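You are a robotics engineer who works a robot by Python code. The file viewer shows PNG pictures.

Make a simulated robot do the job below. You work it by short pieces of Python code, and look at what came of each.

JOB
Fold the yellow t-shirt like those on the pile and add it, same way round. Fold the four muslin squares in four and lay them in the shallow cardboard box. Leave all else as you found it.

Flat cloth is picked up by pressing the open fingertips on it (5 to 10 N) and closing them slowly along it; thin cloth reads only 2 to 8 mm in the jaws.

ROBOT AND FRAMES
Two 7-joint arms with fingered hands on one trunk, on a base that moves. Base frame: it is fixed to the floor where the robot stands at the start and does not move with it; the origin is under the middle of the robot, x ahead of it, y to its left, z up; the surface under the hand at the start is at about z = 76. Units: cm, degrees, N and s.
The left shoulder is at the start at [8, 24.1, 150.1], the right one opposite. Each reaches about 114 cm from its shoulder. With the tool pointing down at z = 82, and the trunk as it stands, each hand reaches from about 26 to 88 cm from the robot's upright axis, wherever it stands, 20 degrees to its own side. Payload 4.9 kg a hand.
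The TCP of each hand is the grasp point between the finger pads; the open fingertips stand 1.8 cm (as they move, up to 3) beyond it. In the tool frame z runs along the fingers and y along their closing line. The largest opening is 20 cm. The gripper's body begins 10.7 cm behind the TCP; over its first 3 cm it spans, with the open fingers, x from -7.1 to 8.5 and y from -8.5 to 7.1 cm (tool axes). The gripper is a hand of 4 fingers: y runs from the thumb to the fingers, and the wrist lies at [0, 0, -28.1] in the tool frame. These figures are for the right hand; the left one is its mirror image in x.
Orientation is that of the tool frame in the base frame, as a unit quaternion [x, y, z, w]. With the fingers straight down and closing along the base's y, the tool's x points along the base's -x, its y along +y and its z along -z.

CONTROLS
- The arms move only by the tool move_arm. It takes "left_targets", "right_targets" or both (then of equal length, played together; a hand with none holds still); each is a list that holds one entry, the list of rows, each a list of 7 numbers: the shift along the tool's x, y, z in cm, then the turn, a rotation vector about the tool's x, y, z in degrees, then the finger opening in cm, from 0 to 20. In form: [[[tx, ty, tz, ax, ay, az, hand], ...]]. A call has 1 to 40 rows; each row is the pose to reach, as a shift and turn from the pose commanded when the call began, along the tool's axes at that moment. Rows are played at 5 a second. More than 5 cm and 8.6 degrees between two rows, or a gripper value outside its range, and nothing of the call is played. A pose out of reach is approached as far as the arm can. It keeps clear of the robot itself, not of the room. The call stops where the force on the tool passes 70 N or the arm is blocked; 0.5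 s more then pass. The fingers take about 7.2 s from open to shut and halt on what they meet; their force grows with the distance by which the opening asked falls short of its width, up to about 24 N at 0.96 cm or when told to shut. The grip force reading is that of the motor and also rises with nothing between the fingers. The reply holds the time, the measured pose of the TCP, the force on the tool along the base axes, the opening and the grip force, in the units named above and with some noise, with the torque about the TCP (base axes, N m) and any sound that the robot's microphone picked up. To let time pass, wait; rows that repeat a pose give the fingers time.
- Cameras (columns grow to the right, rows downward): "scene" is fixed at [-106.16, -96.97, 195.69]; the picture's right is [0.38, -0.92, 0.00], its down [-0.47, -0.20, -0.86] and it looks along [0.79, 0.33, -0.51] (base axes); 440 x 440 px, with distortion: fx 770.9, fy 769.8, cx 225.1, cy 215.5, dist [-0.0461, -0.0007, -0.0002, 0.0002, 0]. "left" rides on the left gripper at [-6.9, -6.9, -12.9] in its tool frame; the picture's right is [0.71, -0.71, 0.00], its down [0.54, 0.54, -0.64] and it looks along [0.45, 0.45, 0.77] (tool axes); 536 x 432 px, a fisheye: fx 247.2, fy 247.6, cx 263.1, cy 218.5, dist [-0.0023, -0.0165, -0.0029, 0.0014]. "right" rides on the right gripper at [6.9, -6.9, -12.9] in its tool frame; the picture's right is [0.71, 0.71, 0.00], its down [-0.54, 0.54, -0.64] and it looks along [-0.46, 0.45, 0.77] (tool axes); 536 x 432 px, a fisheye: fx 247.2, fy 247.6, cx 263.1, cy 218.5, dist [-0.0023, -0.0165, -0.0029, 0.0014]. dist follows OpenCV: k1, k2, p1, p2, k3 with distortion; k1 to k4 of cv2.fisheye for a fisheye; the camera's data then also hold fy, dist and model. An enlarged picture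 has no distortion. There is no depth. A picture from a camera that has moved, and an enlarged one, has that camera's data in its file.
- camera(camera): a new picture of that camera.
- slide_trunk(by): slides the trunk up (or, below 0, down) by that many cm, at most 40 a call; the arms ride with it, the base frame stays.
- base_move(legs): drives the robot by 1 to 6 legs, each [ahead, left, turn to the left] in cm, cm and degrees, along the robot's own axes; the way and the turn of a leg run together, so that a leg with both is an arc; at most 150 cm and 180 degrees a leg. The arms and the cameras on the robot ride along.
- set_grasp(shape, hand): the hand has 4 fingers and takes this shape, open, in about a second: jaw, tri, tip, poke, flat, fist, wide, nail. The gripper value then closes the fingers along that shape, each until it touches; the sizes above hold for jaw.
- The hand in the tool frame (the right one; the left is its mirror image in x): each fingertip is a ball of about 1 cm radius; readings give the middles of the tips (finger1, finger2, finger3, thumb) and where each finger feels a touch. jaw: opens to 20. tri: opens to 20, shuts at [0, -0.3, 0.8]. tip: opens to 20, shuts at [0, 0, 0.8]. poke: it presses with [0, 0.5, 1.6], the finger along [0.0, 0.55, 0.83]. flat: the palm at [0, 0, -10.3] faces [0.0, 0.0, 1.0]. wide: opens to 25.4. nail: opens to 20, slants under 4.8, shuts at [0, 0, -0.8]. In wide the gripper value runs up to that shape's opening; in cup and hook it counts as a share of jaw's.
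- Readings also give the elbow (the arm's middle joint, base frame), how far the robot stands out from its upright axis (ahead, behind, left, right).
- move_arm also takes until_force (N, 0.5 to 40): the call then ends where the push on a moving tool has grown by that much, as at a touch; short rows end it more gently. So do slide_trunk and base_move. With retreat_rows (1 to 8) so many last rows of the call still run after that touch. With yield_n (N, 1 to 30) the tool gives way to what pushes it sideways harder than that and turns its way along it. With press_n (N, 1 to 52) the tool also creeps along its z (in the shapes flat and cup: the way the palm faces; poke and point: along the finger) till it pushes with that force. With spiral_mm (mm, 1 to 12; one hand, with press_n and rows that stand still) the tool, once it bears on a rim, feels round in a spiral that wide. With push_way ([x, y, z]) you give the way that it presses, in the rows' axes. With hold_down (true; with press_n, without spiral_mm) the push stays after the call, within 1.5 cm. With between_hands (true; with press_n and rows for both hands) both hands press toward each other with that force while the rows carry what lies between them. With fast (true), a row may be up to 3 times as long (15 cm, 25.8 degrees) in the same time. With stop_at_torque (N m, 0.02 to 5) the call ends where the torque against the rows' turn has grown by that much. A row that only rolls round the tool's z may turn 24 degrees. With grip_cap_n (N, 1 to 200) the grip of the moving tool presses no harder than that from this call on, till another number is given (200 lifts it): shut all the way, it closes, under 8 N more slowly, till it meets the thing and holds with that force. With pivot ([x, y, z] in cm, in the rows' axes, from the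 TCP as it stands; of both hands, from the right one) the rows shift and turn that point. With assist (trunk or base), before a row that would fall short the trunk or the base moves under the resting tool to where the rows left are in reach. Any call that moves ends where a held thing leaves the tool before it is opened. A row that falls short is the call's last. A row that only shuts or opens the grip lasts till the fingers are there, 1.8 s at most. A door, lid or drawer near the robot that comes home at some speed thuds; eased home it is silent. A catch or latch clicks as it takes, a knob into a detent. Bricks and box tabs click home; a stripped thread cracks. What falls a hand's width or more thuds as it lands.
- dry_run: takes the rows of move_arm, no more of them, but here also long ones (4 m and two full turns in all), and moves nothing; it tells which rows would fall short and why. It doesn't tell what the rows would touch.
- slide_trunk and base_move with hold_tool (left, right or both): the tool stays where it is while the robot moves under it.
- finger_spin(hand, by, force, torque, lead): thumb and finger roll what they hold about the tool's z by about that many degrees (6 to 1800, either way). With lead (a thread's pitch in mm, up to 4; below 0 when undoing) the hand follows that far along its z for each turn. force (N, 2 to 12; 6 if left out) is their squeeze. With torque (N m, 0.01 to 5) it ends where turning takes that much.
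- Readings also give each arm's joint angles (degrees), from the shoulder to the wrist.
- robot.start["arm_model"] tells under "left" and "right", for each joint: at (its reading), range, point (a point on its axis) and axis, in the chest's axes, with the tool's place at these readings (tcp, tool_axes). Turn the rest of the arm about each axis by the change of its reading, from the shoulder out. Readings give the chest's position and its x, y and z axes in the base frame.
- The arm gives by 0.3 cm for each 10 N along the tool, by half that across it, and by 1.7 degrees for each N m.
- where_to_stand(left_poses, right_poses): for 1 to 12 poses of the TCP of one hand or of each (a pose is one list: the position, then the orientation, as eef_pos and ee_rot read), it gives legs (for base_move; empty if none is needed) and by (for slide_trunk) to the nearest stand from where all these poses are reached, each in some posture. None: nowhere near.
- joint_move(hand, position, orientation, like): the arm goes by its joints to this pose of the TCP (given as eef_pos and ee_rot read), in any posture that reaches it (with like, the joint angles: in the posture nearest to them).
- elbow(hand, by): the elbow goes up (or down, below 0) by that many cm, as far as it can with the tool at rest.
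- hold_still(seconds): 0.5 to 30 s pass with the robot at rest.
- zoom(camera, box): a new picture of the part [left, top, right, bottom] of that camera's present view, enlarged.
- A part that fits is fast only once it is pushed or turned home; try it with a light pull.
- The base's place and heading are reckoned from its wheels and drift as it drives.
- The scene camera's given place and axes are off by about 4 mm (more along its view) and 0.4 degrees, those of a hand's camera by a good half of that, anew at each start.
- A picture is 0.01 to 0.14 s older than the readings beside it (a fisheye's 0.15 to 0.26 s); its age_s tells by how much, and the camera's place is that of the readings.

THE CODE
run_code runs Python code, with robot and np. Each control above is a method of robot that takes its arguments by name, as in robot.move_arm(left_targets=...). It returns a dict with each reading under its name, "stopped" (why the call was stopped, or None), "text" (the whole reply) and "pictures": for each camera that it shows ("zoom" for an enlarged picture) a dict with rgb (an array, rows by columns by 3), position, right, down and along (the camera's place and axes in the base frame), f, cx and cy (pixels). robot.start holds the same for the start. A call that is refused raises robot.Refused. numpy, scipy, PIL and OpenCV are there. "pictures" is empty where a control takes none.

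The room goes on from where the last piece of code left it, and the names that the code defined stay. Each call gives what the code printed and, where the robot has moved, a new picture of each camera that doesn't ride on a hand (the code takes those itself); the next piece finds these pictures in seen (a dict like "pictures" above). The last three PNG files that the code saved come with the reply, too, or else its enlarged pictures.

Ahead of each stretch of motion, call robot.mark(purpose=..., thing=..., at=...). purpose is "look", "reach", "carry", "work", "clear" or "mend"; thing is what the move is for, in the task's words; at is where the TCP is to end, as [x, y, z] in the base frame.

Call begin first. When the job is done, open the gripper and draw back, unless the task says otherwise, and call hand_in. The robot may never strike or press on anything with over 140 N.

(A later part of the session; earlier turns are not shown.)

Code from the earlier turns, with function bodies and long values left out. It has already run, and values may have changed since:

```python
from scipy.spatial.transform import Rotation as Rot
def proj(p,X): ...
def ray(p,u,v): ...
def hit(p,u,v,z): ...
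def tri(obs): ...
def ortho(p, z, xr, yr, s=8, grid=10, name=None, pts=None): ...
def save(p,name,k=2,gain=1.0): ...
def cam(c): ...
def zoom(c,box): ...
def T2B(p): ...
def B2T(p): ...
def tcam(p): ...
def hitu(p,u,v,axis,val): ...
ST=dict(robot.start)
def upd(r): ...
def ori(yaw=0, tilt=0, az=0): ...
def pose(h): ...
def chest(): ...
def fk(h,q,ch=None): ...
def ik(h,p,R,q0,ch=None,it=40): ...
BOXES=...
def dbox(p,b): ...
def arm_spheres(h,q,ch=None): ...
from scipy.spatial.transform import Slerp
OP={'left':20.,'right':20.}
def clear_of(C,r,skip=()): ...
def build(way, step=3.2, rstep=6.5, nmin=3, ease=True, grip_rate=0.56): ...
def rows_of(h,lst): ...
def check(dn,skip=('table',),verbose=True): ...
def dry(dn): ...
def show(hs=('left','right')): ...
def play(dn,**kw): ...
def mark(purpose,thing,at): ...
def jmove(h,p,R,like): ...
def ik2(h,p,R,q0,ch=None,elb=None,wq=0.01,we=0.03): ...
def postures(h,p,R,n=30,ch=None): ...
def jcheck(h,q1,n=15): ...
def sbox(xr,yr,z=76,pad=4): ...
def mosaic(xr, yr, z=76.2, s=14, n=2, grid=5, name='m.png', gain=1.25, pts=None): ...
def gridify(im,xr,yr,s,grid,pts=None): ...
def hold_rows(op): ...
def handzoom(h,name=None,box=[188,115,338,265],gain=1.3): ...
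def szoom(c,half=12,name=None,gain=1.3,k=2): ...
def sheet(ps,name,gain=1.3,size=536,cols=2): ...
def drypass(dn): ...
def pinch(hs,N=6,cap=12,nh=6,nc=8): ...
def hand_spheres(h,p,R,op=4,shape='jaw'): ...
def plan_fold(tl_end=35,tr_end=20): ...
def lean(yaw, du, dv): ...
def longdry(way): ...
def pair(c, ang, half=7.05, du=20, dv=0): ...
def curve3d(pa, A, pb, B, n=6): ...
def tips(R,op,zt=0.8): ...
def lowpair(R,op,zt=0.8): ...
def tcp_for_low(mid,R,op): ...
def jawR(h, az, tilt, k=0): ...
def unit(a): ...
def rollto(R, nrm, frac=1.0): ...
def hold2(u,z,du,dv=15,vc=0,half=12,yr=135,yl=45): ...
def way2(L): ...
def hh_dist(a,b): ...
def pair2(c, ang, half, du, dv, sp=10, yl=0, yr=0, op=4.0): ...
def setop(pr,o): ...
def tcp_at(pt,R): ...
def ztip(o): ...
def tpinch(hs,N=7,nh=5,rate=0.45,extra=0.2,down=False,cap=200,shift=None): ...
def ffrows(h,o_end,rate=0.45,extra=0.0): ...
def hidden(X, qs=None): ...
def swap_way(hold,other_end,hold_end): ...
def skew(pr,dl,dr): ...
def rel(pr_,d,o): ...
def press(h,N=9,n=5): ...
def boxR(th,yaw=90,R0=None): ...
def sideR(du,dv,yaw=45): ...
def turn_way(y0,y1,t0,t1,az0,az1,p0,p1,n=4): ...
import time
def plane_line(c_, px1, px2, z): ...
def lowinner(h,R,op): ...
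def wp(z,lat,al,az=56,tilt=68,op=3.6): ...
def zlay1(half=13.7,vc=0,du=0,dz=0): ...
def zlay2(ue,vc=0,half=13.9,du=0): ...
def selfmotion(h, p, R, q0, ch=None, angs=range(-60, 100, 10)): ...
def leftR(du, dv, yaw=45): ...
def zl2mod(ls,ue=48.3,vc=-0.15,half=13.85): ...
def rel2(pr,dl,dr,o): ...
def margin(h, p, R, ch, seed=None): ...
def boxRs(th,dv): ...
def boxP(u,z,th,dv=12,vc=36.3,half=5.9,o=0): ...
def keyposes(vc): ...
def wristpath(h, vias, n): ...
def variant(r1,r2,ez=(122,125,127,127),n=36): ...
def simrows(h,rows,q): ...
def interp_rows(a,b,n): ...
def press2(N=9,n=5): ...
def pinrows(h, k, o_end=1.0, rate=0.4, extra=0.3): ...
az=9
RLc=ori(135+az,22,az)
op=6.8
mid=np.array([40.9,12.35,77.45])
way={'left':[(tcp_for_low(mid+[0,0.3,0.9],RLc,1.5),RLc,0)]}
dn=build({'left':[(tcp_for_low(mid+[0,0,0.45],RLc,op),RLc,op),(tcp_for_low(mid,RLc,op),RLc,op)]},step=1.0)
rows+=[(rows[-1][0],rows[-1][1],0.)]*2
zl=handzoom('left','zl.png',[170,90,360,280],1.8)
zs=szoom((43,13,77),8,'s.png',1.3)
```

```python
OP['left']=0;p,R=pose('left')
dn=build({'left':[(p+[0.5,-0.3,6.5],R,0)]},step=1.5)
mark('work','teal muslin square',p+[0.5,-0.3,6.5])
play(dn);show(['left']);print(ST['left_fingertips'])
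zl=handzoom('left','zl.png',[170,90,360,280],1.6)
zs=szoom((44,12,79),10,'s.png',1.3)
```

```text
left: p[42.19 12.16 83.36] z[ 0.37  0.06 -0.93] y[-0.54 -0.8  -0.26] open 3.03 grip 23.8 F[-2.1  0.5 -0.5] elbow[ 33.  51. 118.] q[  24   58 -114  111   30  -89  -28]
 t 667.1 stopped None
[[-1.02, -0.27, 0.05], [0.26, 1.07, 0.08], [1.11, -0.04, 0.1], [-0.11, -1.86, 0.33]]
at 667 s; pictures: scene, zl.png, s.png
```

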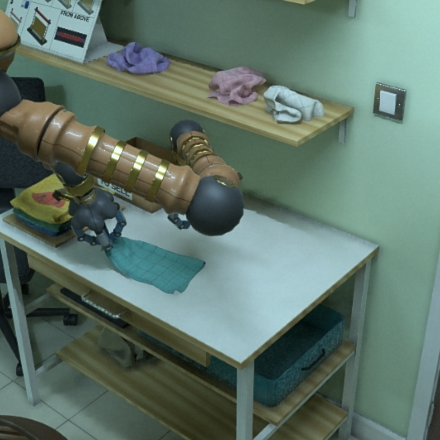

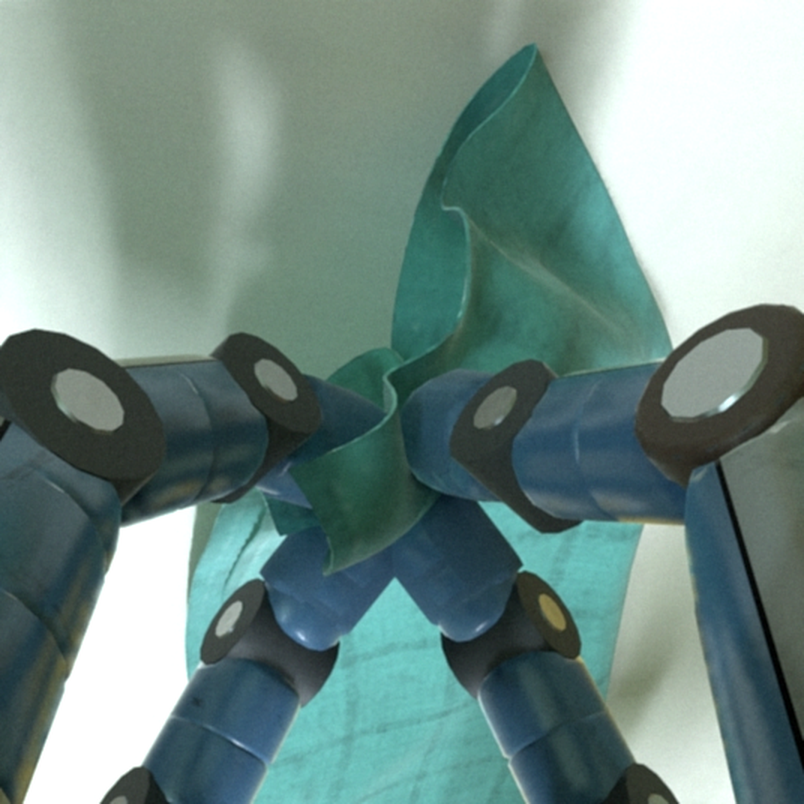

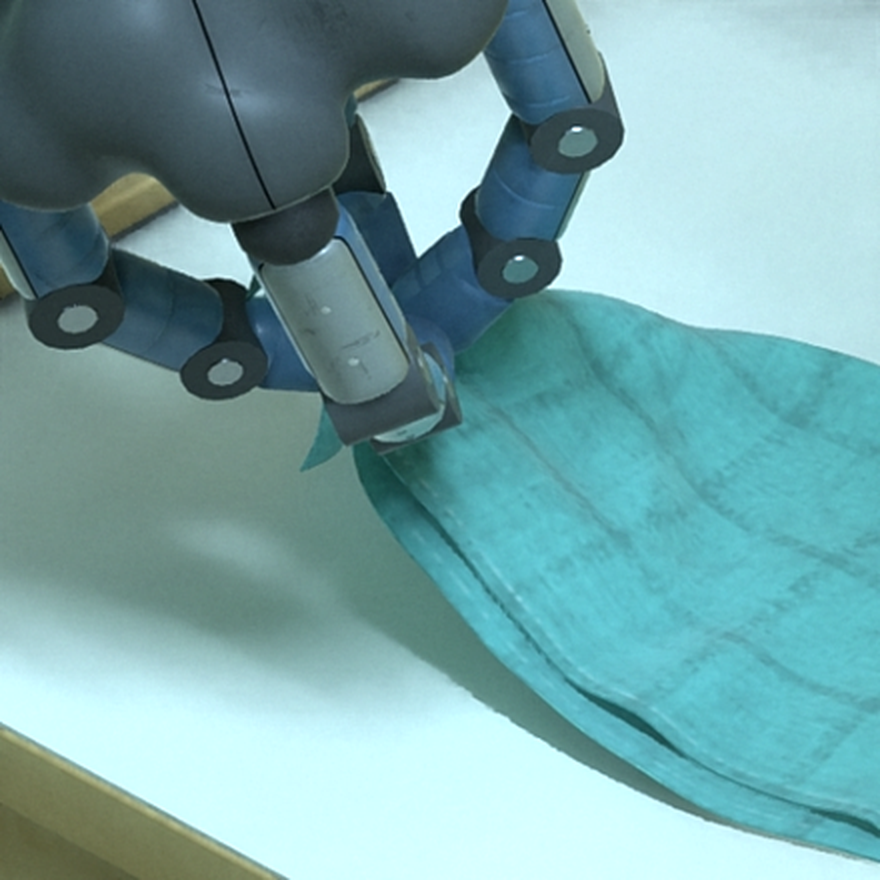

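```python
way={'left':[((44.5,8,92),ori(140,22,5),0),((47.5,7,102),ori(115,21,-20),0),((49.5,8,110),ori(70,20,-62),0),((50,10,112),ori(20,20,-108),0)],
     'right':[(None,None,None),((53,-13,98),ori(85,24,38),5.0),((50,-15,106),ori(92,30,48),4.6),((48,-15,112),ori(98,36,55),4.4)]}
dn=build(way,step=3,rstep=6.5);check(dn)
q=ik2('right',np.array((48,-15,112.)),ori(98,36,55),ST['right_joint angles'])[0];print([hidden(X,{'right':q}) for X in [(47,3,103),(50,10,110),(50,8,90)]])
if drypass(dn):
    mark('work','teal muslin square',(50,10,112))
    play(dn);show()
```

```text
check left hand (11.5, 'shelf', 21) arm (14.7, 'upshelf', 23) ikerr 2.6 q [  29.   79.  -87.  105.   92.  -79. -171.]
 check right hand (12.7, 'shelf', 6) arm (20.3, 'shelf', 0) ikerr 0 q [  87.   78.  -95.  127.   88.  -59. -151.]
 rows 24 hand-hand (7.8, 4)
[-2.0, 1.9, -3.8]
 left: p[ 49.79   9.88 112.04] z[-0.09 -0.33 -0.94] y[-0.4   0.88 -0.27] open 3.0 grip 23.8 F[-1.8  1.1  0.3] elbow[ 38.  58. 135.] q[  30   79  -87  107   90  -79 -172]
 right: p[ 48.07 -15.02 112.03] z[ 0.33  0.48 -0.81] y[-0.92 -0.04 -0.4 ] open 4.44 grip 0.1 F[ 2.2 -1.6  3.2] elbow[  4. -52. 133.] q[  87   78  -95  128   88  -59 -150]
 t 673.1 stopped None
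at 674 s; pictures: scene
```

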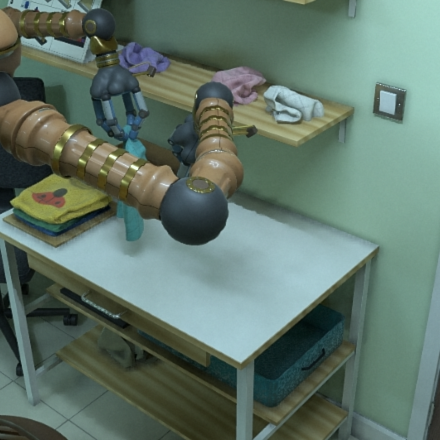

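```python
time.sleep(1.0)
zs=szoom((50,8,98),18,'s.png',1.2)
pL=tcam(cam('left'));save(pL,'l.png',1.6,1.2)
pR=tcam(cam('right'));save(pR,'r.png',1.6,1.2)
```

```text
at 674 s; pictures: s.png, l.png, r.png
```

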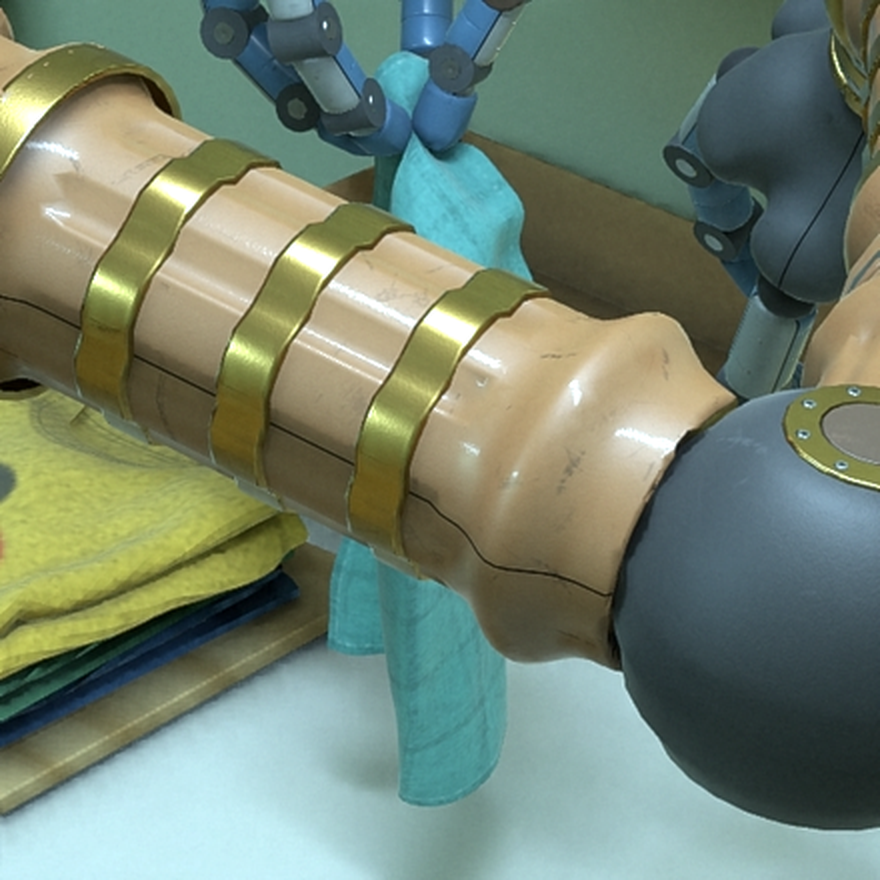

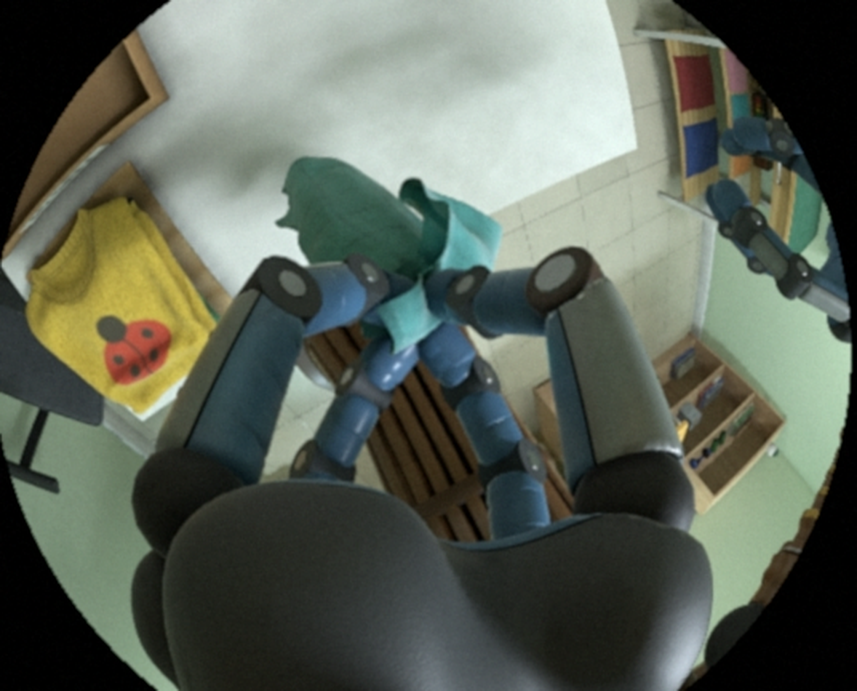

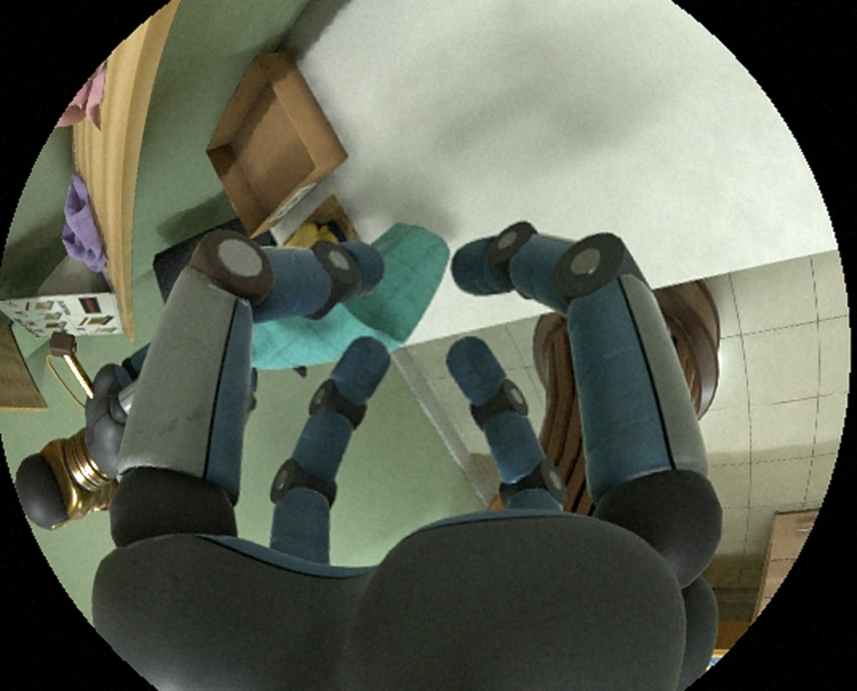

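```python
import time, inspect
print(BOXES)
show()
pL=cam('left');pR=cam('right');pS=cam('scene')
save(pL,'L.png',1.6);save(pR,'R.png',1.6);save(pS,'S.png',2)
```

```text
{'shelf': ([69.3, -30.2, 113.4], [96.3, 70, 115]), 'upshelf': ([70, -30.2, 146], [96.3, 70, 151]), 'wall': ([96.3, -200, 0], [110, 200, 250]), 'boxF': ([68.7, 20.4, 76], [69.6, 52.4, 83.1]), 'boxR': ([68.7, 20.0, 76], [94.5, 20.9, 83.1]), 'boxL': ([68.7, 51.6, 76], [94.5, 52.6, 83.1]), 'boxB': ([93.7, 20.4, 76], [94.5, 52.4, 83.1]), 'pile': ([39, 30, 76], [64, 50.5, 85]), 'table': ([32.7, -42, 70], [96.3, 56, 76]), 'sign': ([72, 50, 115], [93, 85, 150]), 'chair': ([52, 62, 40], [95, 130, 104])}
 left: p[ 49.79   9.88 112.04] z[-0.09 -0.33 -0.94] y[-0.4   0.88 -0.27] open 3.0 grip 23.8 F[-1.8  1.1  0.3] elbow[ 38.  58. 135.] q[  30   79  -87  107   90  -79 -172]
 right: p[ 48.07 -15.02 112.03] z[ 0.33  0.48 -0.81] y[-0.92 -0.04 -0.4 ] open 4.44 grip 0.1 F[ 2.2 -1.6  3.2] elbow[  4. -52. 133.] q[  87   78  -95  128   88  -59 -150]
 t 673.1 stopped None
at 674 s; pictures: L.png, R.png, S.png
```

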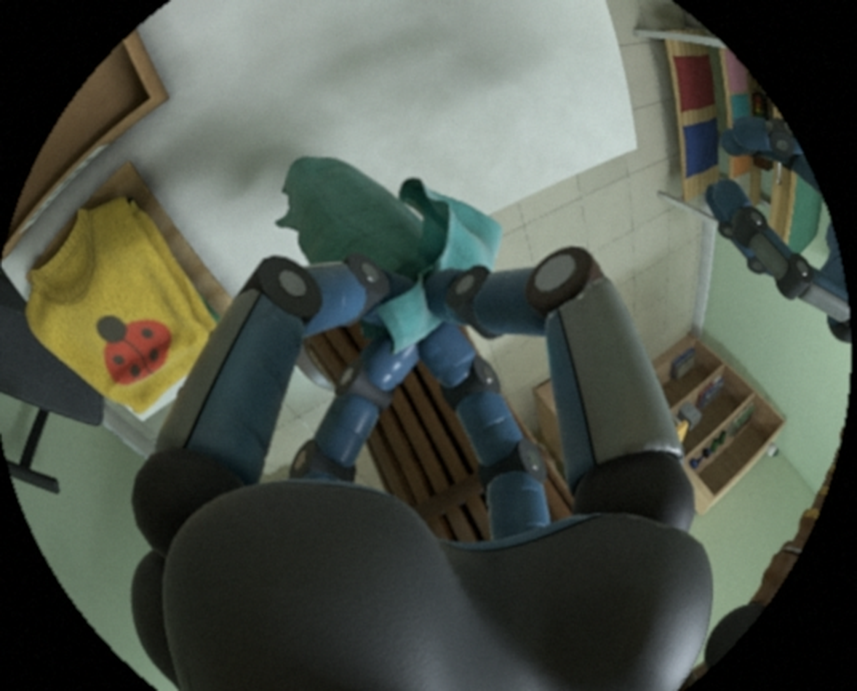

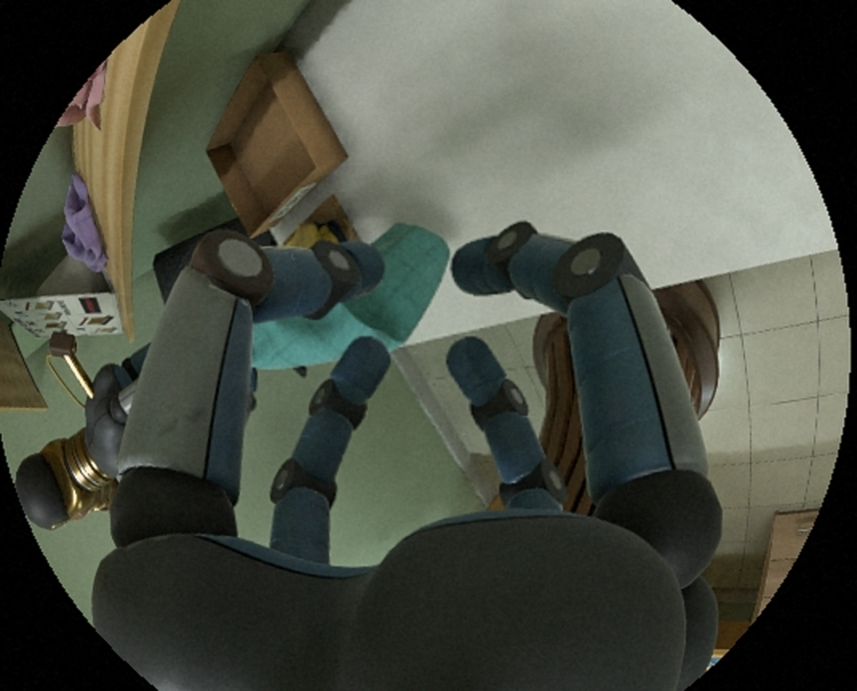

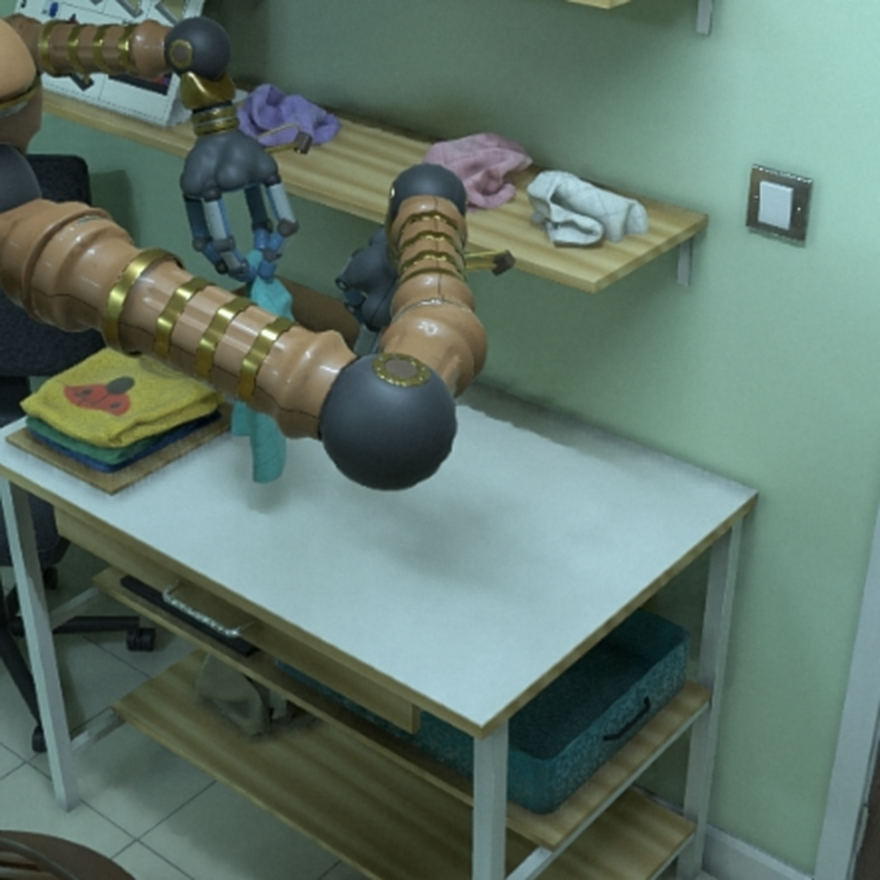

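```python
zl=handzoom('left','zl.png',box=[220,90,340,210],gain=1.4)
zs=szoom((49,7,108),9,'zs.png',gain=1.3)
zr=handzoom('right','zr.png',box=[140,120,300,280],gain=1.3)
print(zl['rgb'].shape,zs['rgb'].shape)
```

```text
(536, 536, 3) (440, 440, 3)
at 674 s; pictures: zl.png, zs.png, zr.png
```

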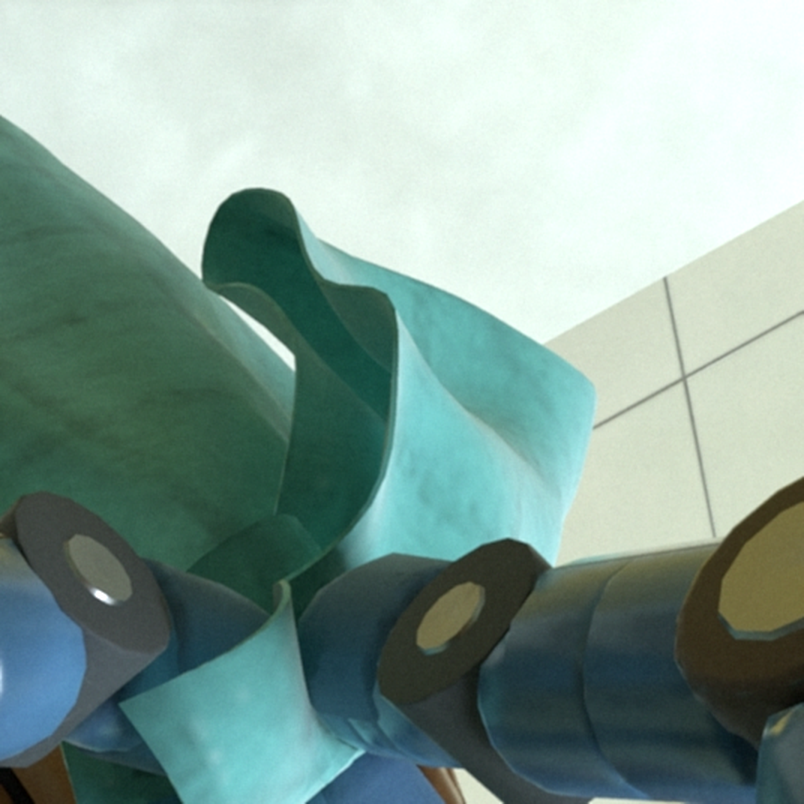

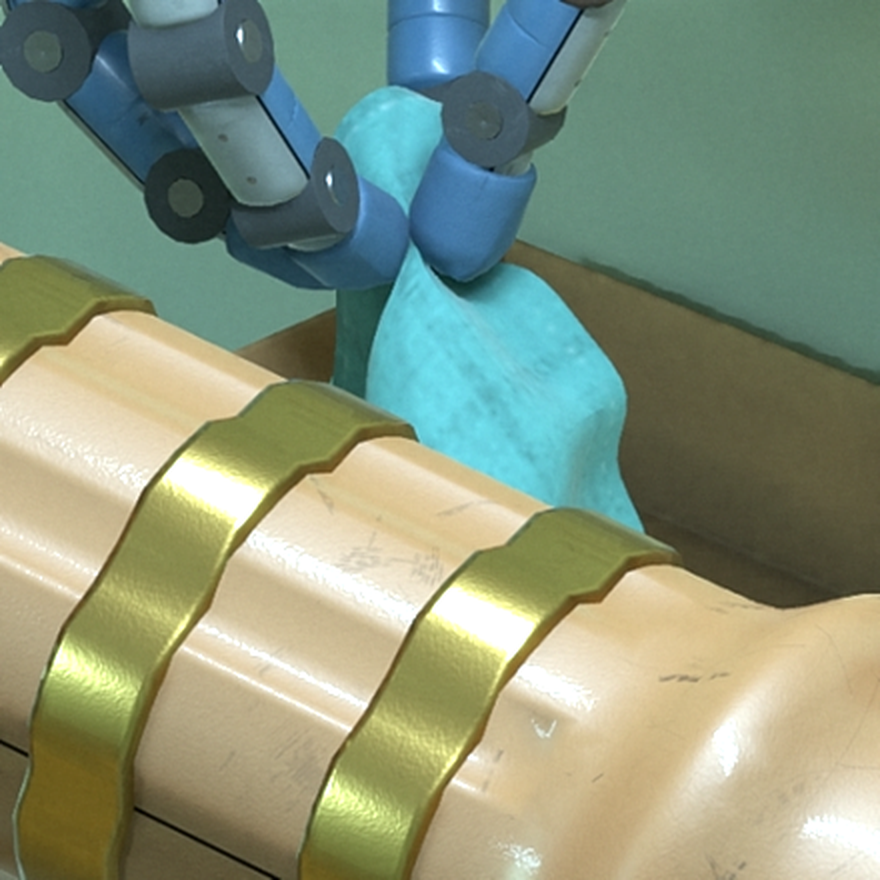

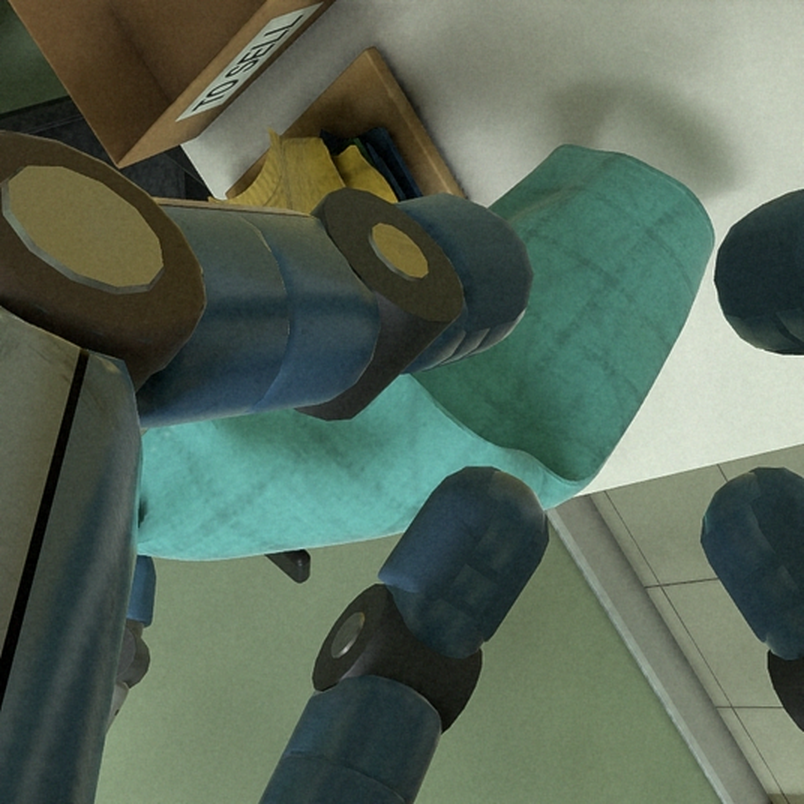

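```python
k=1.5
print(tri([(zl,595/k,390/k),(zr,578/k,490/k)]))
A=np.array([(595,390),(550,350),(470,303),(400,270),(320,240)])/k
B=np.array([(585,485),(560,470),(520,448),(490,440),(450,415),(410,375),(370,335)])/k
curve3d(zl,A,zr,B,8)
# rays for loop points from left camera
for uv in [(260,190),(205,270),(295,205),(390,300),(385,480),(290,330)]:
    o,d=ray(zl,uv[0]/k,uv[1]/k);print(uv,o.round(1),d.round(3),[ (o+d*(z-o[2])/d[2]).round(1) for z in (106,102,98)])
```

```text
(array([ 44.36,   0.47, 101.05]), [1.0, 1.0])
[397. 260.] 66 (array([ 46.77,   1.41, 103.08]), [0.01, 0.01])
[374. 240.] 86 (array([ 47.74,   1.95, 103.3 ]), [0.01, 0.01])
[349. 223.] 99 (array([ 48.42,   2.41, 103.19]), [0.01, 0.01])
[323. 208.] 112 (array([ 49.09,   2.9 , 103.08]), [0.01, 0.01])
[297. 194.] 123 (array([ 49.67,   3.39, 102.93]), [0.0, 0.0])
[270. 181.] 134 (array([ 50.24,   3.88, 102.78]), [0.01, 0.01])
[241. 171.] 143 (array([ 50.73,   4.39, 102.6 ]), [0.01, 0.01])
[213. 160.] 149 (array([ 51.11,   4.89, 102.35]), [0.06, 0.06])
(260, 190) [ 60.   10.5 124.6] [-0.321 -0.206 -0.924] [array([ 53.6,   6.3, 106. ]), array([ 52.2,   5.4, 102. ]), array([50.8,  4.5, 98. ])]
(205, 270) [ 60.   10.5 124.6] [-0.348 -0.154 -0.925] [array([ 53. ,   7.4, 106. ]), array([ 51.5,   6.7, 102. ]), array([50.,  6., 98.])]
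(295, 205) [ 60.   10.5 124.6] [-0.337 -0.222 -0.915] [array([ 53.2,   5.9, 106. ]), array([ 51.7,   5. , 102. ]), array([50.2,  4. , 98. ])]
(390, 300) [ 60.   10.5 124.6] [-0.407 -0.25  -0.879] [array([ 51.4,   5.2, 106. ]), array([ 49.6,   4. , 102. ]), array([47.7,  2.9, 98. ])]
(385, 480) [ 60.   10.5 124.6] [-0.5   -0.196 -0.844] [array([ 49. ,   6.1, 106. ]), array([ 46.6,   5.2, 102. ]), array([44.3,  4.3, 98. ])]
(290, 330) [ 60.   10.5 124.6] [-0.399 -0.185 -0.898] [array([ 51.8,   6.6, 106. ]), array([ 50. ,   5.8, 102. ]), array([48.2,  5. , 98. ])]
at 674 s; pictures: none, as the robot has not moved
```

```python
from scipy.optimize import minimize
import scipy.sparse as sp
class Strip:
    def __init__(s,a0=-4.5,a1=26.5,b0=-2,b1=13.5,na=21,nb=11,Lb=2.0,ks=400,rc=1.35):
        s.a=np.linspace(a0,a1,na);s.b=np.linspace(b0,b1,nb);A,B=np.meshgrid(s.a,s.b,indexing='ij');s.P=np.stack([A.ravel(),B.ravel()],1);s.na,s.nb=na,nb
        I=np.arange(na*nb).reshape(na,nb);s.I=I;ha=s.a[1]-s.a[0];hb=s.b[1]-s.b[0];s.ar=ha*hb
        E=[np.stack([I[:-1].ravel(),I[1:].ravel()],1),np.stack([I[:,:-1].ravel(),I[:,1:].ravel()],1),np.stack([I[:-1,:-1].ravel(),I[1:,1:].ravel()],1),np.stack([I[1:,:-1].ravel(),I[:-1,1:].ravel()],1)]
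        s.k=np.concatenate([np.full(len(e),ks*w) for e,w in zip(E,(1,1,.25,.25))]);s.E=np.concatenate(E);s.L=np.linalg.norm(s.P[s.E[:,0]]-s.P[s.E[:,1]],axis=1)
        n=na*nb;m=len(s.E);s.Dm=sp.csr_matrix((np.r_[np.ones(m),-np.ones(m)],(np.r_[np.arange(m),np.arange(m)],np.r_[s.E[:,0],s.E[:,1]])),shape=(m,n))
        def op(cols,w):
            m=cols[0].size;return sp.csr_matrix((np.concatenate([np.full(m,x) for x in w]),(np.tile(np.arange(m),len(w)),np.concatenate([c.ravel() for c in cols]))),shape=(m,n))
        Ka=op([I[:-2],I[1:-1],I[2:]],np.array([1,-2,1])/ha**2);Kb=op([I[:,:-2],I[:,1:-1],I[:,2:]],np.array([1,-2,1])/hb**2);Kc=op([I[:-1,:-1],I[1:,1:],I[1:,:-1],I[:-1,1:]],np.array([1,1,-1,-1])/(ha*hb))
        s.Kb=(Lb**3*s.ar*(Ka.T@Ka+Kb.T@Kb+2*Kc.T@Kc)).tocsr();s.fix=np.linalg.norm(s.P,axis=1)<rc;s.fr=~s.fix
        w=np.ones((na,nb));w[[0,-1]]*=.5;w[:,[0,-1]]*=.5;s.w=w.ravel()*s.ar
        H=(s.Dm.T@sp.diags(s.k*0.3)@s.Dm+s.Kb).toarray()[np.ix_(s.fr,s.fr)];s.Li=np.linalg.inv(np.linalg.cholesky(H)).T
    def solve(s,X,zt,r,it=1500):
        X=X.copy();X[s.fix]=s.P[s.fix,:1]*zt+s.P[s.fix,1:]*r;X0=X.copy()
        def f(y):
            X[s.fr]=X0[s.fr]+s.Li@y.reshape(-1,3);d=s.Dm@X;l=np.linalg.norm(d,axis=1);e=l-s.L;KX=s.Kb@X
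            g=s.Dm.T@(d*(s.k*e/l)[:,None])+KX;g[:,2]+=s.w
            return .5*(s.k*e*e).sum()+.5*(X*KX).sum()+s.w@X[:,2],(s.Li.T@g[s.fr]).ravel()
        o=minimize(f,np.zeros(s.fr.sum()*3),jac=True,method='L-BFGS-B',options=dict(maxiter=it,maxfun=it*2,ftol=1e-11,gtol=1e-4));f(o.x);return X.copy()
R20=ori(20,20,-108);rloc=ori(44,0,0).inv().apply([0,-1,0]);cloc=ori(44,0,0).inv().apply([1,0,0])
t0=time.time()
for Lb in (1.6,2.2,3.0):
    S_=Strip(Lb=Lb);zt=R20.apply([0,0,1]);r=R20.apply(rloc);c=R20.apply(cloc)
    X=S_.P[:,:1]*zt+S_.P[:,1:]*r+c*(0.15*np.maximum(0,-S_.P[:,:1]+3)*np.maximum(0,S_.P[:,1:])/3)
    X=S_.solve(X,zt,r);print(Lb,'crease',X[S_.I[:9,-1]].round(1).tolist(),'bottom',X[S_.I[-1,[0,-1]]].round(1).tolist(),round(time.time()-t0,1))
```

```text
1.6 crease [[1.0, -0.3, -13.2], [0.7, 1.2, -12.7], [0.3, 2.5, -12.2], [-0.6, 3.8, -11.8], [-2.0, 4.3, -11.6], [-3.5, 4.1, -11.9], [-4.7, 3.4, -12.5], [-5.5, 2.4, -13.4], [-6.0, 1.4, -14.4]] bottom [[-0.5, 5.3, -26.8], [-1.8, -4.9, -30.8]] 0.2
2.2 crease [[5.2, 0.0, -11.7], [4.5, -1.4, -11.7], [3.9, -2.8, -11.8], [3.4, -4.3, -11.7], [2.8, -5.7, -11.7], [1.9, -7.0, -11.9], [0.7, -7.9, -12.2], [-0.6, -8.4, -12.9], [-1.8, -8.6, -13.8]] bottom [[6.8, 5.1, -26.1], [-4.9, -3.3, -30.7]] 0.3
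3.0 crease [[7.8, -4.7, -9.5], [6.6, -5.5, -9.8], [5.3, -6.4, -10.0], [4.1, -7.3, -10.2], [2.8, -8.2, -10.5], [1.5, -8.9, -10.8], [0.1, -9.3, -11.5], [-1.1, -9.4, -12.3], [-2.2, -9.2, -13.4]] bottom [[4.0, 8.6, -25.7], [-3.9, -3.7, -30.7]] 0.3
at 674 s; pictures: none, as the robot has not moved
```

```python
def init(S_,R=R20,sg=1):
    zt=R.apply([0,0,1]);r=R.apply(rloc);c=R.apply(cloc)*sg
    X=S_.P[:,:1]*zt+S_.P[:,1:]*r+c*(0.15*np.maximum(0,-S_.P[:,:1]+3)*np.maximum(0,S_.P[:,1:])/3)
    return S_.solve(X,zt,r)
def runpath(S_,X,Rs,n=8,R0=R20):
    for R1 in Rs:
        sl=Slerp([0,1],Rot.concatenate([R0,R1]));Rp=R0
        for f in np.linspace(0,1,n+1)[1:]:
            R=sl(f);yaw=(R*Rp.inv()).as_rotvec()[2];X=Rot.from_rotvec([0,0,yaw]).apply(X);Rp=R
            X=S_.solve(X,R.apply([0,0,1]),R.apply(rloc))
        R0=R1
    return X
def desc(S_,X):
    M=X[S_.I[0,-1]];d=X[S_.I[2,-1]]-M;e=X[S_.I[0,-3]]-M
    far=X[(S_.P[:,0]>4)|(S_.P[:,1]<3)];dm=np.linalg.norm(far-M,axis=1).min()
    return f"M{M.round(1)} enter az {np.degrees(np.arctan2(d[1],d[0])):.0f} el {np.degrees(np.arcsin(d[2]/np.linalg.norm(d))):.0f} edge{unit(e).round(2)} gap {dm:.1f} low{X[np.argmin(X[:,2])].round(1)}"
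for Lb in (2.2,2.8):
    S_=Strip(Lb=Lb);X0=init(S_);print('Lb',Lb,desc(S_,X0))
    for nm,Rs in [('y45 t40 az0',[ori(45,40,0)]),('y45 t60 az0',[ori(45,60,0)]),('y45 t80 az0',[ori(45,80,0)]),('y45 t60 az-45',[ori(45,60,-45)]),('y45 t60 az-90',[ori(45,60,-90)]),('y45 t60 az45',[ori(45,60,45)]),('y45 t40 az90',[ori(45,40,90)]),('y45 t70 az90',[ori(45,70,90)]),('y45 t80 az0 back',[ori(45,80,0),ori(45,35,-45)])]:
        X=runpath(S_,X0,Rs);print('  ',nm,desc(S_,X))
```

```text
Lb 2.2 M[  5.2   0.  -11.7] enter az -114 el -1 edge[-0.18  0.05  0.98] gap 3.5 low[ -4.9  -3.3 -30.7]
   y45 t40 az0 M[  5.    1.2 -12.3] enter az -95 el 2 edge[-0.2   0.05  0.98] gap 4.2 low[ -3.2  -3.8 -30.9]
   y45 t60 az0 M[  5.    1.1 -12.2] enter az -96 el 2 edge[-0.2   0.05  0.98] gap 4.2 low[ -3.2  -3.8 -30.9]
   y45 t80 az0 M[  5.1   1.1 -12.2] enter az -96 el 2 edge[-0.2   0.05  0.98] gap 4.2 low[ -3.2  -3.8 -30.9]
   y45 t60 az-45 M[  5.2   2.3 -11. ] enter az -100 el -6 edge[-0.19 -0.08  0.98] gap 3.0 low[ -4.1  -4.9 -30.4]
   y45 t60 az-90 M[ -0.7   6.4 -10.1] enter az -41 el -11 edge[ 0.05 -0.25  0.97] gap 3.6 low[  1.1  -6.2 -30. ]
   y45 t60 az45 M[  4.5   2.3 -13.1] enter az -85 el 4 edge[-0.21  0.04  0.98] gap 4.1 low[ -2.8  -2.7 -31.3]
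   y45 t40 az90 M[  4.9   0.9 -13.2] enter az -104 el 4 edge[-0.18  0.1   0.98] gap 4.0 low[ -3.7  -1.5 -31.3]
   y45 t70 az90 M[  5.3   1.7 -13.3] enter az -112 el -0 edge[-0.17  0.06  0.98] gap 2.4 low[ -4.1   0.  -31.3]
   y45 t80 az0 back M[  4.9   2.1 -11.5] enter az -93 el -2 edge[-0.19 -0.04  0.98] gap 3.4 low[ -3.3  -5.  -30.6]
Lb 2.8 M[  7.4  -3.2 -10.3] enter az -137 el -6 edge[-0.33  0.19  0.93] gap 9.0 low[ -4.1  -3.7 -30.7]
   y45 t40 az0 M[  8.2  -1.2 -10.7] enter az -121 el -4 edge[-0.36  0.12  0.92] gap 9.1 low[ -2.6  -3.9 -31. ]
   y45 t60 az0 M[  8.2  -1.2 -10.7] enter az -121 el -4 edge[-0.36  0.13  0.92] gap 9.1 low[ -2.6  -3.9 -30.9]
   y45 t80 az0 M[  8.2  -1.3 -10.6] enter az -122 el -4 edge[-0.36  0.13  0.92] gap 9.1 low[ -2.6  -3.9 -30.9]
   y45 t60 az-45 M[ 8.2  0.  -9.6] enter az -119 el -11 edge[-0.38 -0.01  0.93] gap 9.2 low[ -2.7  -5.3 -30.4]
   y45 t60 az-90 M[ 5.9  6.5 -8.3] enter az -84 el -21 edge[-0.23 -0.38  0.9 ] gap 9.3 low[  1.1  -5.5 -30. ]
   y45 t60 az45 M[  8.2   0.3 -11.6] enter az -116 el -4 edge[-0.36  0.09  0.93] gap 9.1 low[ -2.5  -2.3 -31.3]
   y45 t40 az90 M[  7.7  -2.3 -11.7] enter az -135 el -4 edge[-0.3   0.2   0.93] gap 9.1 low[ -3.2  -1.3 -31.3]
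   y45 t70 az90 M[  7.2  -2.1 -12.3] enter az -142 el -4 edge[-0.25  0.21  0.94] gap 7.8 low[ -3.6   0.4 -31.3]
   y45 t80 az0 back M[  8.1  -0.1 -10.1] enter az -114 el -7 edge[-0.37  0.04  0.93] gap 9.0 low[ -2.4  -5.2 -30.6]
at 674 s; pictures: none, as the robot has not moved
```

```python
for Lb,rc in ((2.3,1.9),(2.8,1.9)):
    S_=Strip(Lb=Lb,rc=rc);X0=init(S_);print('Lb',Lb,S_.fix.sum(),desc(S_,X0))
    for nm,Rs in [('y45 t40 az0',[ori(45,40,0)]),('y45 t60 az0',[ori(45,60,0)]),('y45 t80 az0',[ori(45,80,0)]),('y45 t100 az0',[ori(45,100,0)]),('y45 t60 az-45',[ori(45,60,-45)]),('y45 t60 az45',[ori(45,60,45)]),('y45 t90 az45',[ori(45,90,45)]),('y45 t70 az90',[ori(45,70,90)]),('y45 t90 az70 t70 az0',[ori(45,90,70),ori(45,70,0)]),('y45 t50 az180',[ori(45,50,180)])]:
        X=runpath(S_,X0,Rs);print('  ',nm,desc(S_,X))
```

```text
Lb 2.3 5 M[ 4.6  6.6 -7.1] enter az -85 el -32 edge[-0.14 -0.53  0.83] gap 6.2 low[ -0.6  -6.2 -30.3]
   y45 t40 az0 M[ 0.9 -8.2 -9.7] enter az 178 el 2 edge[0.04 0.43 0.9 ] gap 6.8 low[ -1.3  -2.6 -30.9]
   y45 t60 az0 M[ -2.8  -8.2 -10. ] enter az 148 el 4 edge[0.3  0.38 0.87] gap 6.4 low[  1.4  -3.4 -30.7]
   y45 t80 az0 M[ -3.1  -8.  -10.4] enter az 142 el 4 edge[0.35 0.34 0.87] gap 6.1 low[  3.4  -3.  -30.4]
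   y45 t100 az0 M[ -4.   -7.8 -10.6] enter az 125 el 2 edge[0.44 0.28 0.85] gap 5.9 low[  5.2  -1.8 -29.9]
   y45 t60 az-45 M[-7.5 -0.1 -9.9] enter az 36 el -13 edge[ 0.31 -0.04  0.95] gap 5.6 low[  5.1  -2.9 -29.9]
   y45 t60 az45 M[ -7.5  -2.7 -10.8] enter az -20 el -17 edge[0.33 0.04 0.94] gap 8.2 low[  4.5   0.8 -30.7]
   y45 t90 az45 M[ -3.9  -3.  -13.1] enter az -10 el 1 edge[0.02 0.13 0.99] gap 4.8 low[  4.1   3.4 -29.9]
   y45 t70 az90 M[  4.9  -6.5 -11.5] enter az 152 el -17 edge[-0.22  0.2   0.95] gap 7.0 low[ -2.5   4.7 -30.4]
   y45 t90 az70 t70 az0 M[ -7.7  -3.4 -10.5] enter az -54 el 3 edge[0.32 0.29 0.9 ] gap 7.0 low[ -1.7   1.6 -30.5]
   y45 t50 az180 M[ 7.3  3.3 -9.3] enter az -107 el -21 edge[-0.29 -0.28  0.92] gap 8.7 low[ -2.2  -4.2 -30.7]
Lb 2.8 5 M[ 8.1  3.8 -6.4] enter az -103 el -31 edge[-0.45 -0.39  0.8 ] gap 8.2 low[ -0.6  -6.4 -30.3]
   y45 t40 az0 M[ 5.4 -9.1 -6.6] enter az -173 el -22 edge[-0.38  0.52  0.77] gap 9.1 low[ -2.4  -2.2 -30.8]
   y45 t60 az0 M[-9.2  0.1 -9. ] enter az -54 el -19 edge[ 0.45 -0.07  0.89] gap 9.3 low[  2.5  -3.4 -30.6]
   y45 t80 az0 M[ -8.2  -1.3 -10.4] enter az -47 el -10 edge[0.34 0.06 0.94] gap 9.3 low[  3.7  -2.4 -30.3]
   y45 t100 az0 M[ -6.7  -3.3 -11.4] enter az -37 el -2 edge[0.2  0.2  0.96] gap 9.2 low[  4.3  -1.3 -29.8]
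   y45 t60 az-45 M[-8.2  1.4 -9.4] enter az 26 el -15 edge[ 0.36 -0.16  0.92] gap 5.5 low[  5.5  -1.8 -29.8]
   y45 t60 az45 M[ -7.2  -5.2 -10.4] enter az -11 el -16 edge[0.32 0.22 0.92] gap 9.3 low[  4.    0.9 -30.7]
   y45 t90 az45 M[ -2.8  -5.  -12.9] enter az -3 el 4 edge[-0.05  0.27  0.96] gap 8.2 low[  3.9   3.2 -29.9]
   y45 t70 az90 M[  3.7  -7.5 -11.5] enter az 152 el -14 edge[-0.12  0.3   0.95] gap 9.3 low[ -2.2   4.3 -30.4]
   y45 t90 az70 t70 az0 M[-8.8 -0.5 -9.7] enter az -51 el -15 edge[ 0.4  -0.01  0.92] gap 9.3 low[  3.2  -2.9 -30.5]
   y45 t50 az180 M[ 9.5  0.7 -8.4] enter az -122 el -22 edge[-0.48 -0.13  0.87] gap 9.3 low[ -1.9  -3.8 -30.7]
at 674 s; pictures: none, as the robot has not moved
```

```python
ch=None
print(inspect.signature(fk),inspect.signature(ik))
for p,R,nm in [((54,10,113),ori(45,70,0),'45,70,0'),((54,10,113),ori(55,70,15),'55,70,15'),((54,10,113),ori(45,70,20),'45,70,20'),((54,10,113),ori(60,70,30),'60,70,30'),((54,10,113),ori(45,70,-20),'45,70,-20'),((54,12,113),ori(70,65,10),'70,65,10')]:
    dn=build({'left':[(p,R,0)]});print(nm);check(dn);print(drypass(dn))
    for Lb,rc in ((2.3,1.9),(2.8,1.9),(2.3,1.6)):
        S_=Strip(Lb=Lb,rc=rc);X=runpath(S_,init(S_),[R]);print('    ',Lb,S_.fix.sum(),desc(S_,X))
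```

```text
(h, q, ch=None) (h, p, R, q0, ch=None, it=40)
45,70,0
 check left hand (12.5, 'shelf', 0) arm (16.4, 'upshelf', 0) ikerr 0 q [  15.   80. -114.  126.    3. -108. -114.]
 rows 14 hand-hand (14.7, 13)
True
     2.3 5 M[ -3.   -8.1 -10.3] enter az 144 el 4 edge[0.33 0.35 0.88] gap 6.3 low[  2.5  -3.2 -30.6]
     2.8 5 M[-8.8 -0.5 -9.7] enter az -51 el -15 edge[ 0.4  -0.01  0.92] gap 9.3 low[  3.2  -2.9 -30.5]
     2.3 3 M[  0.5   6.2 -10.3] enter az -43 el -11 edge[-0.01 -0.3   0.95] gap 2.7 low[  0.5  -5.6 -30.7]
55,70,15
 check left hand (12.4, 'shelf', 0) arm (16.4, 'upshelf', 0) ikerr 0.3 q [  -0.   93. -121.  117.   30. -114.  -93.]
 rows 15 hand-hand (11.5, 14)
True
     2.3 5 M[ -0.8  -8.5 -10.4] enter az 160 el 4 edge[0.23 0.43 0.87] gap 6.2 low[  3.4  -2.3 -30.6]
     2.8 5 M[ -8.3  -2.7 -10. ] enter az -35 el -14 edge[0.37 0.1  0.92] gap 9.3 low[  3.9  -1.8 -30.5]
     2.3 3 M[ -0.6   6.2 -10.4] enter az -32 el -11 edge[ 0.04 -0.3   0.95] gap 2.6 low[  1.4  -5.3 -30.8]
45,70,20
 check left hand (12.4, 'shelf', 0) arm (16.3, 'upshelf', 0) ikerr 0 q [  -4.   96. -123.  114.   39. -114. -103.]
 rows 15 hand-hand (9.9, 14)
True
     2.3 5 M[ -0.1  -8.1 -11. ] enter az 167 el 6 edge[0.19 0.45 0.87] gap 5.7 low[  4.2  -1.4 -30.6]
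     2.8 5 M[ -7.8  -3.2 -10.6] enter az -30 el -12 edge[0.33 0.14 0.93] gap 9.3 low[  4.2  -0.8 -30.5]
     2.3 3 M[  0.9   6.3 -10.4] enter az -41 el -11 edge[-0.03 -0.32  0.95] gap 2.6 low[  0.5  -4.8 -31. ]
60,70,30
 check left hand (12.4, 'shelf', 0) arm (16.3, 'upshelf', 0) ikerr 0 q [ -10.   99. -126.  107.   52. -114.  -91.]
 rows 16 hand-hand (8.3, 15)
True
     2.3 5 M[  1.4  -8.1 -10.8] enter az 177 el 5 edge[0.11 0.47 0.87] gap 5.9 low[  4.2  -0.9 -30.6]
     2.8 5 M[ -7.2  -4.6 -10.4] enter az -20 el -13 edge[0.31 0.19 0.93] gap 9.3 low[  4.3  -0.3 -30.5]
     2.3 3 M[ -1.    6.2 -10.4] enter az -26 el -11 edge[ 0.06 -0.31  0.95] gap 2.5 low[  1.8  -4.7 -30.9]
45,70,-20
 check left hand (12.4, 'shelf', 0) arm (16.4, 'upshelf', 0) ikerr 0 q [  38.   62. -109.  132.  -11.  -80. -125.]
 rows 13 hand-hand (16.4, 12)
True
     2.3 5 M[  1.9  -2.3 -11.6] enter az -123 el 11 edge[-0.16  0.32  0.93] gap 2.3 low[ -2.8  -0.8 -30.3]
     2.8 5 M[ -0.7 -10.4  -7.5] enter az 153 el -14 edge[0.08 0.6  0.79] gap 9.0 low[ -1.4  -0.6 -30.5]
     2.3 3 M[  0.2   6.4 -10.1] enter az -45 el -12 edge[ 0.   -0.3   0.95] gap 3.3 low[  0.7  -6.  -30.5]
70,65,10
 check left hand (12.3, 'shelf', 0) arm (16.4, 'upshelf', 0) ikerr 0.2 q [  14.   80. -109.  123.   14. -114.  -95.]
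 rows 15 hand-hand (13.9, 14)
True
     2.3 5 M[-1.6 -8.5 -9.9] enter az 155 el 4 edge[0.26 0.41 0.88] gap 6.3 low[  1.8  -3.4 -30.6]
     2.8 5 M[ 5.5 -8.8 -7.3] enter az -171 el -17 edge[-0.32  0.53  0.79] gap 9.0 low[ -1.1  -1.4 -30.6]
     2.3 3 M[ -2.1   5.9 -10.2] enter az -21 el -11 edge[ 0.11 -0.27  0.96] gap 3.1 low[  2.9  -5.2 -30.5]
at 674 s; pictures: scene
```

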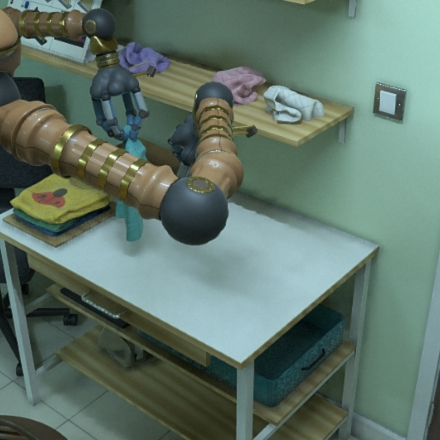

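```python
p=np.array((56,14,113.));R=ori(48,70,8)
dn=build({'left':[(p,R,0)]},rstep=6);check(dn)
if drypass(dn):
    mark('work','teal muslin square',p);play(dn);upd(robot.hold_still(seconds=1.0));show()
    pL=tcam(cam('left'));pR=tcam(cam('right'));save(pL,'L.png',1.6);save(pR,'R.png',1.6)
    zs=szoom((53,10,104),14,'zs.png')
```

```text
check left hand (11.7, 'shelf', 15) arm (16.2, 'upshelf', 0) ikerr 0 q [  15.   83. -115.  124.    9. -111. -113.]
 rows 16 hand-hand (16.7, 15)
 left: p[ 55.95  13.99 112.99] z[ 0.93  0.13 -0.34] y[-0.32  0.73 -0.6 ] open 3.0 grip 23.8 F[-2.7  2.9  0.9] elbow[ 41.  49. 135.] q[  16   82 -115  125    8 -112 -114]
 right: p[ 48.07 -15.02 112.02] z[ 0.33  0.48 -0.81] y[-0.92 -0.04 -0.4 ] open 4.44 grip 0.0 F[ 2.3 -1.1  2.6] elbow[  4. -52. 133.] q[  87   78  -95  128   88  -59 -150]
 t 678.6 stopped None
at 679 s; pictures: scene, L.png, R.png, zs.png
```

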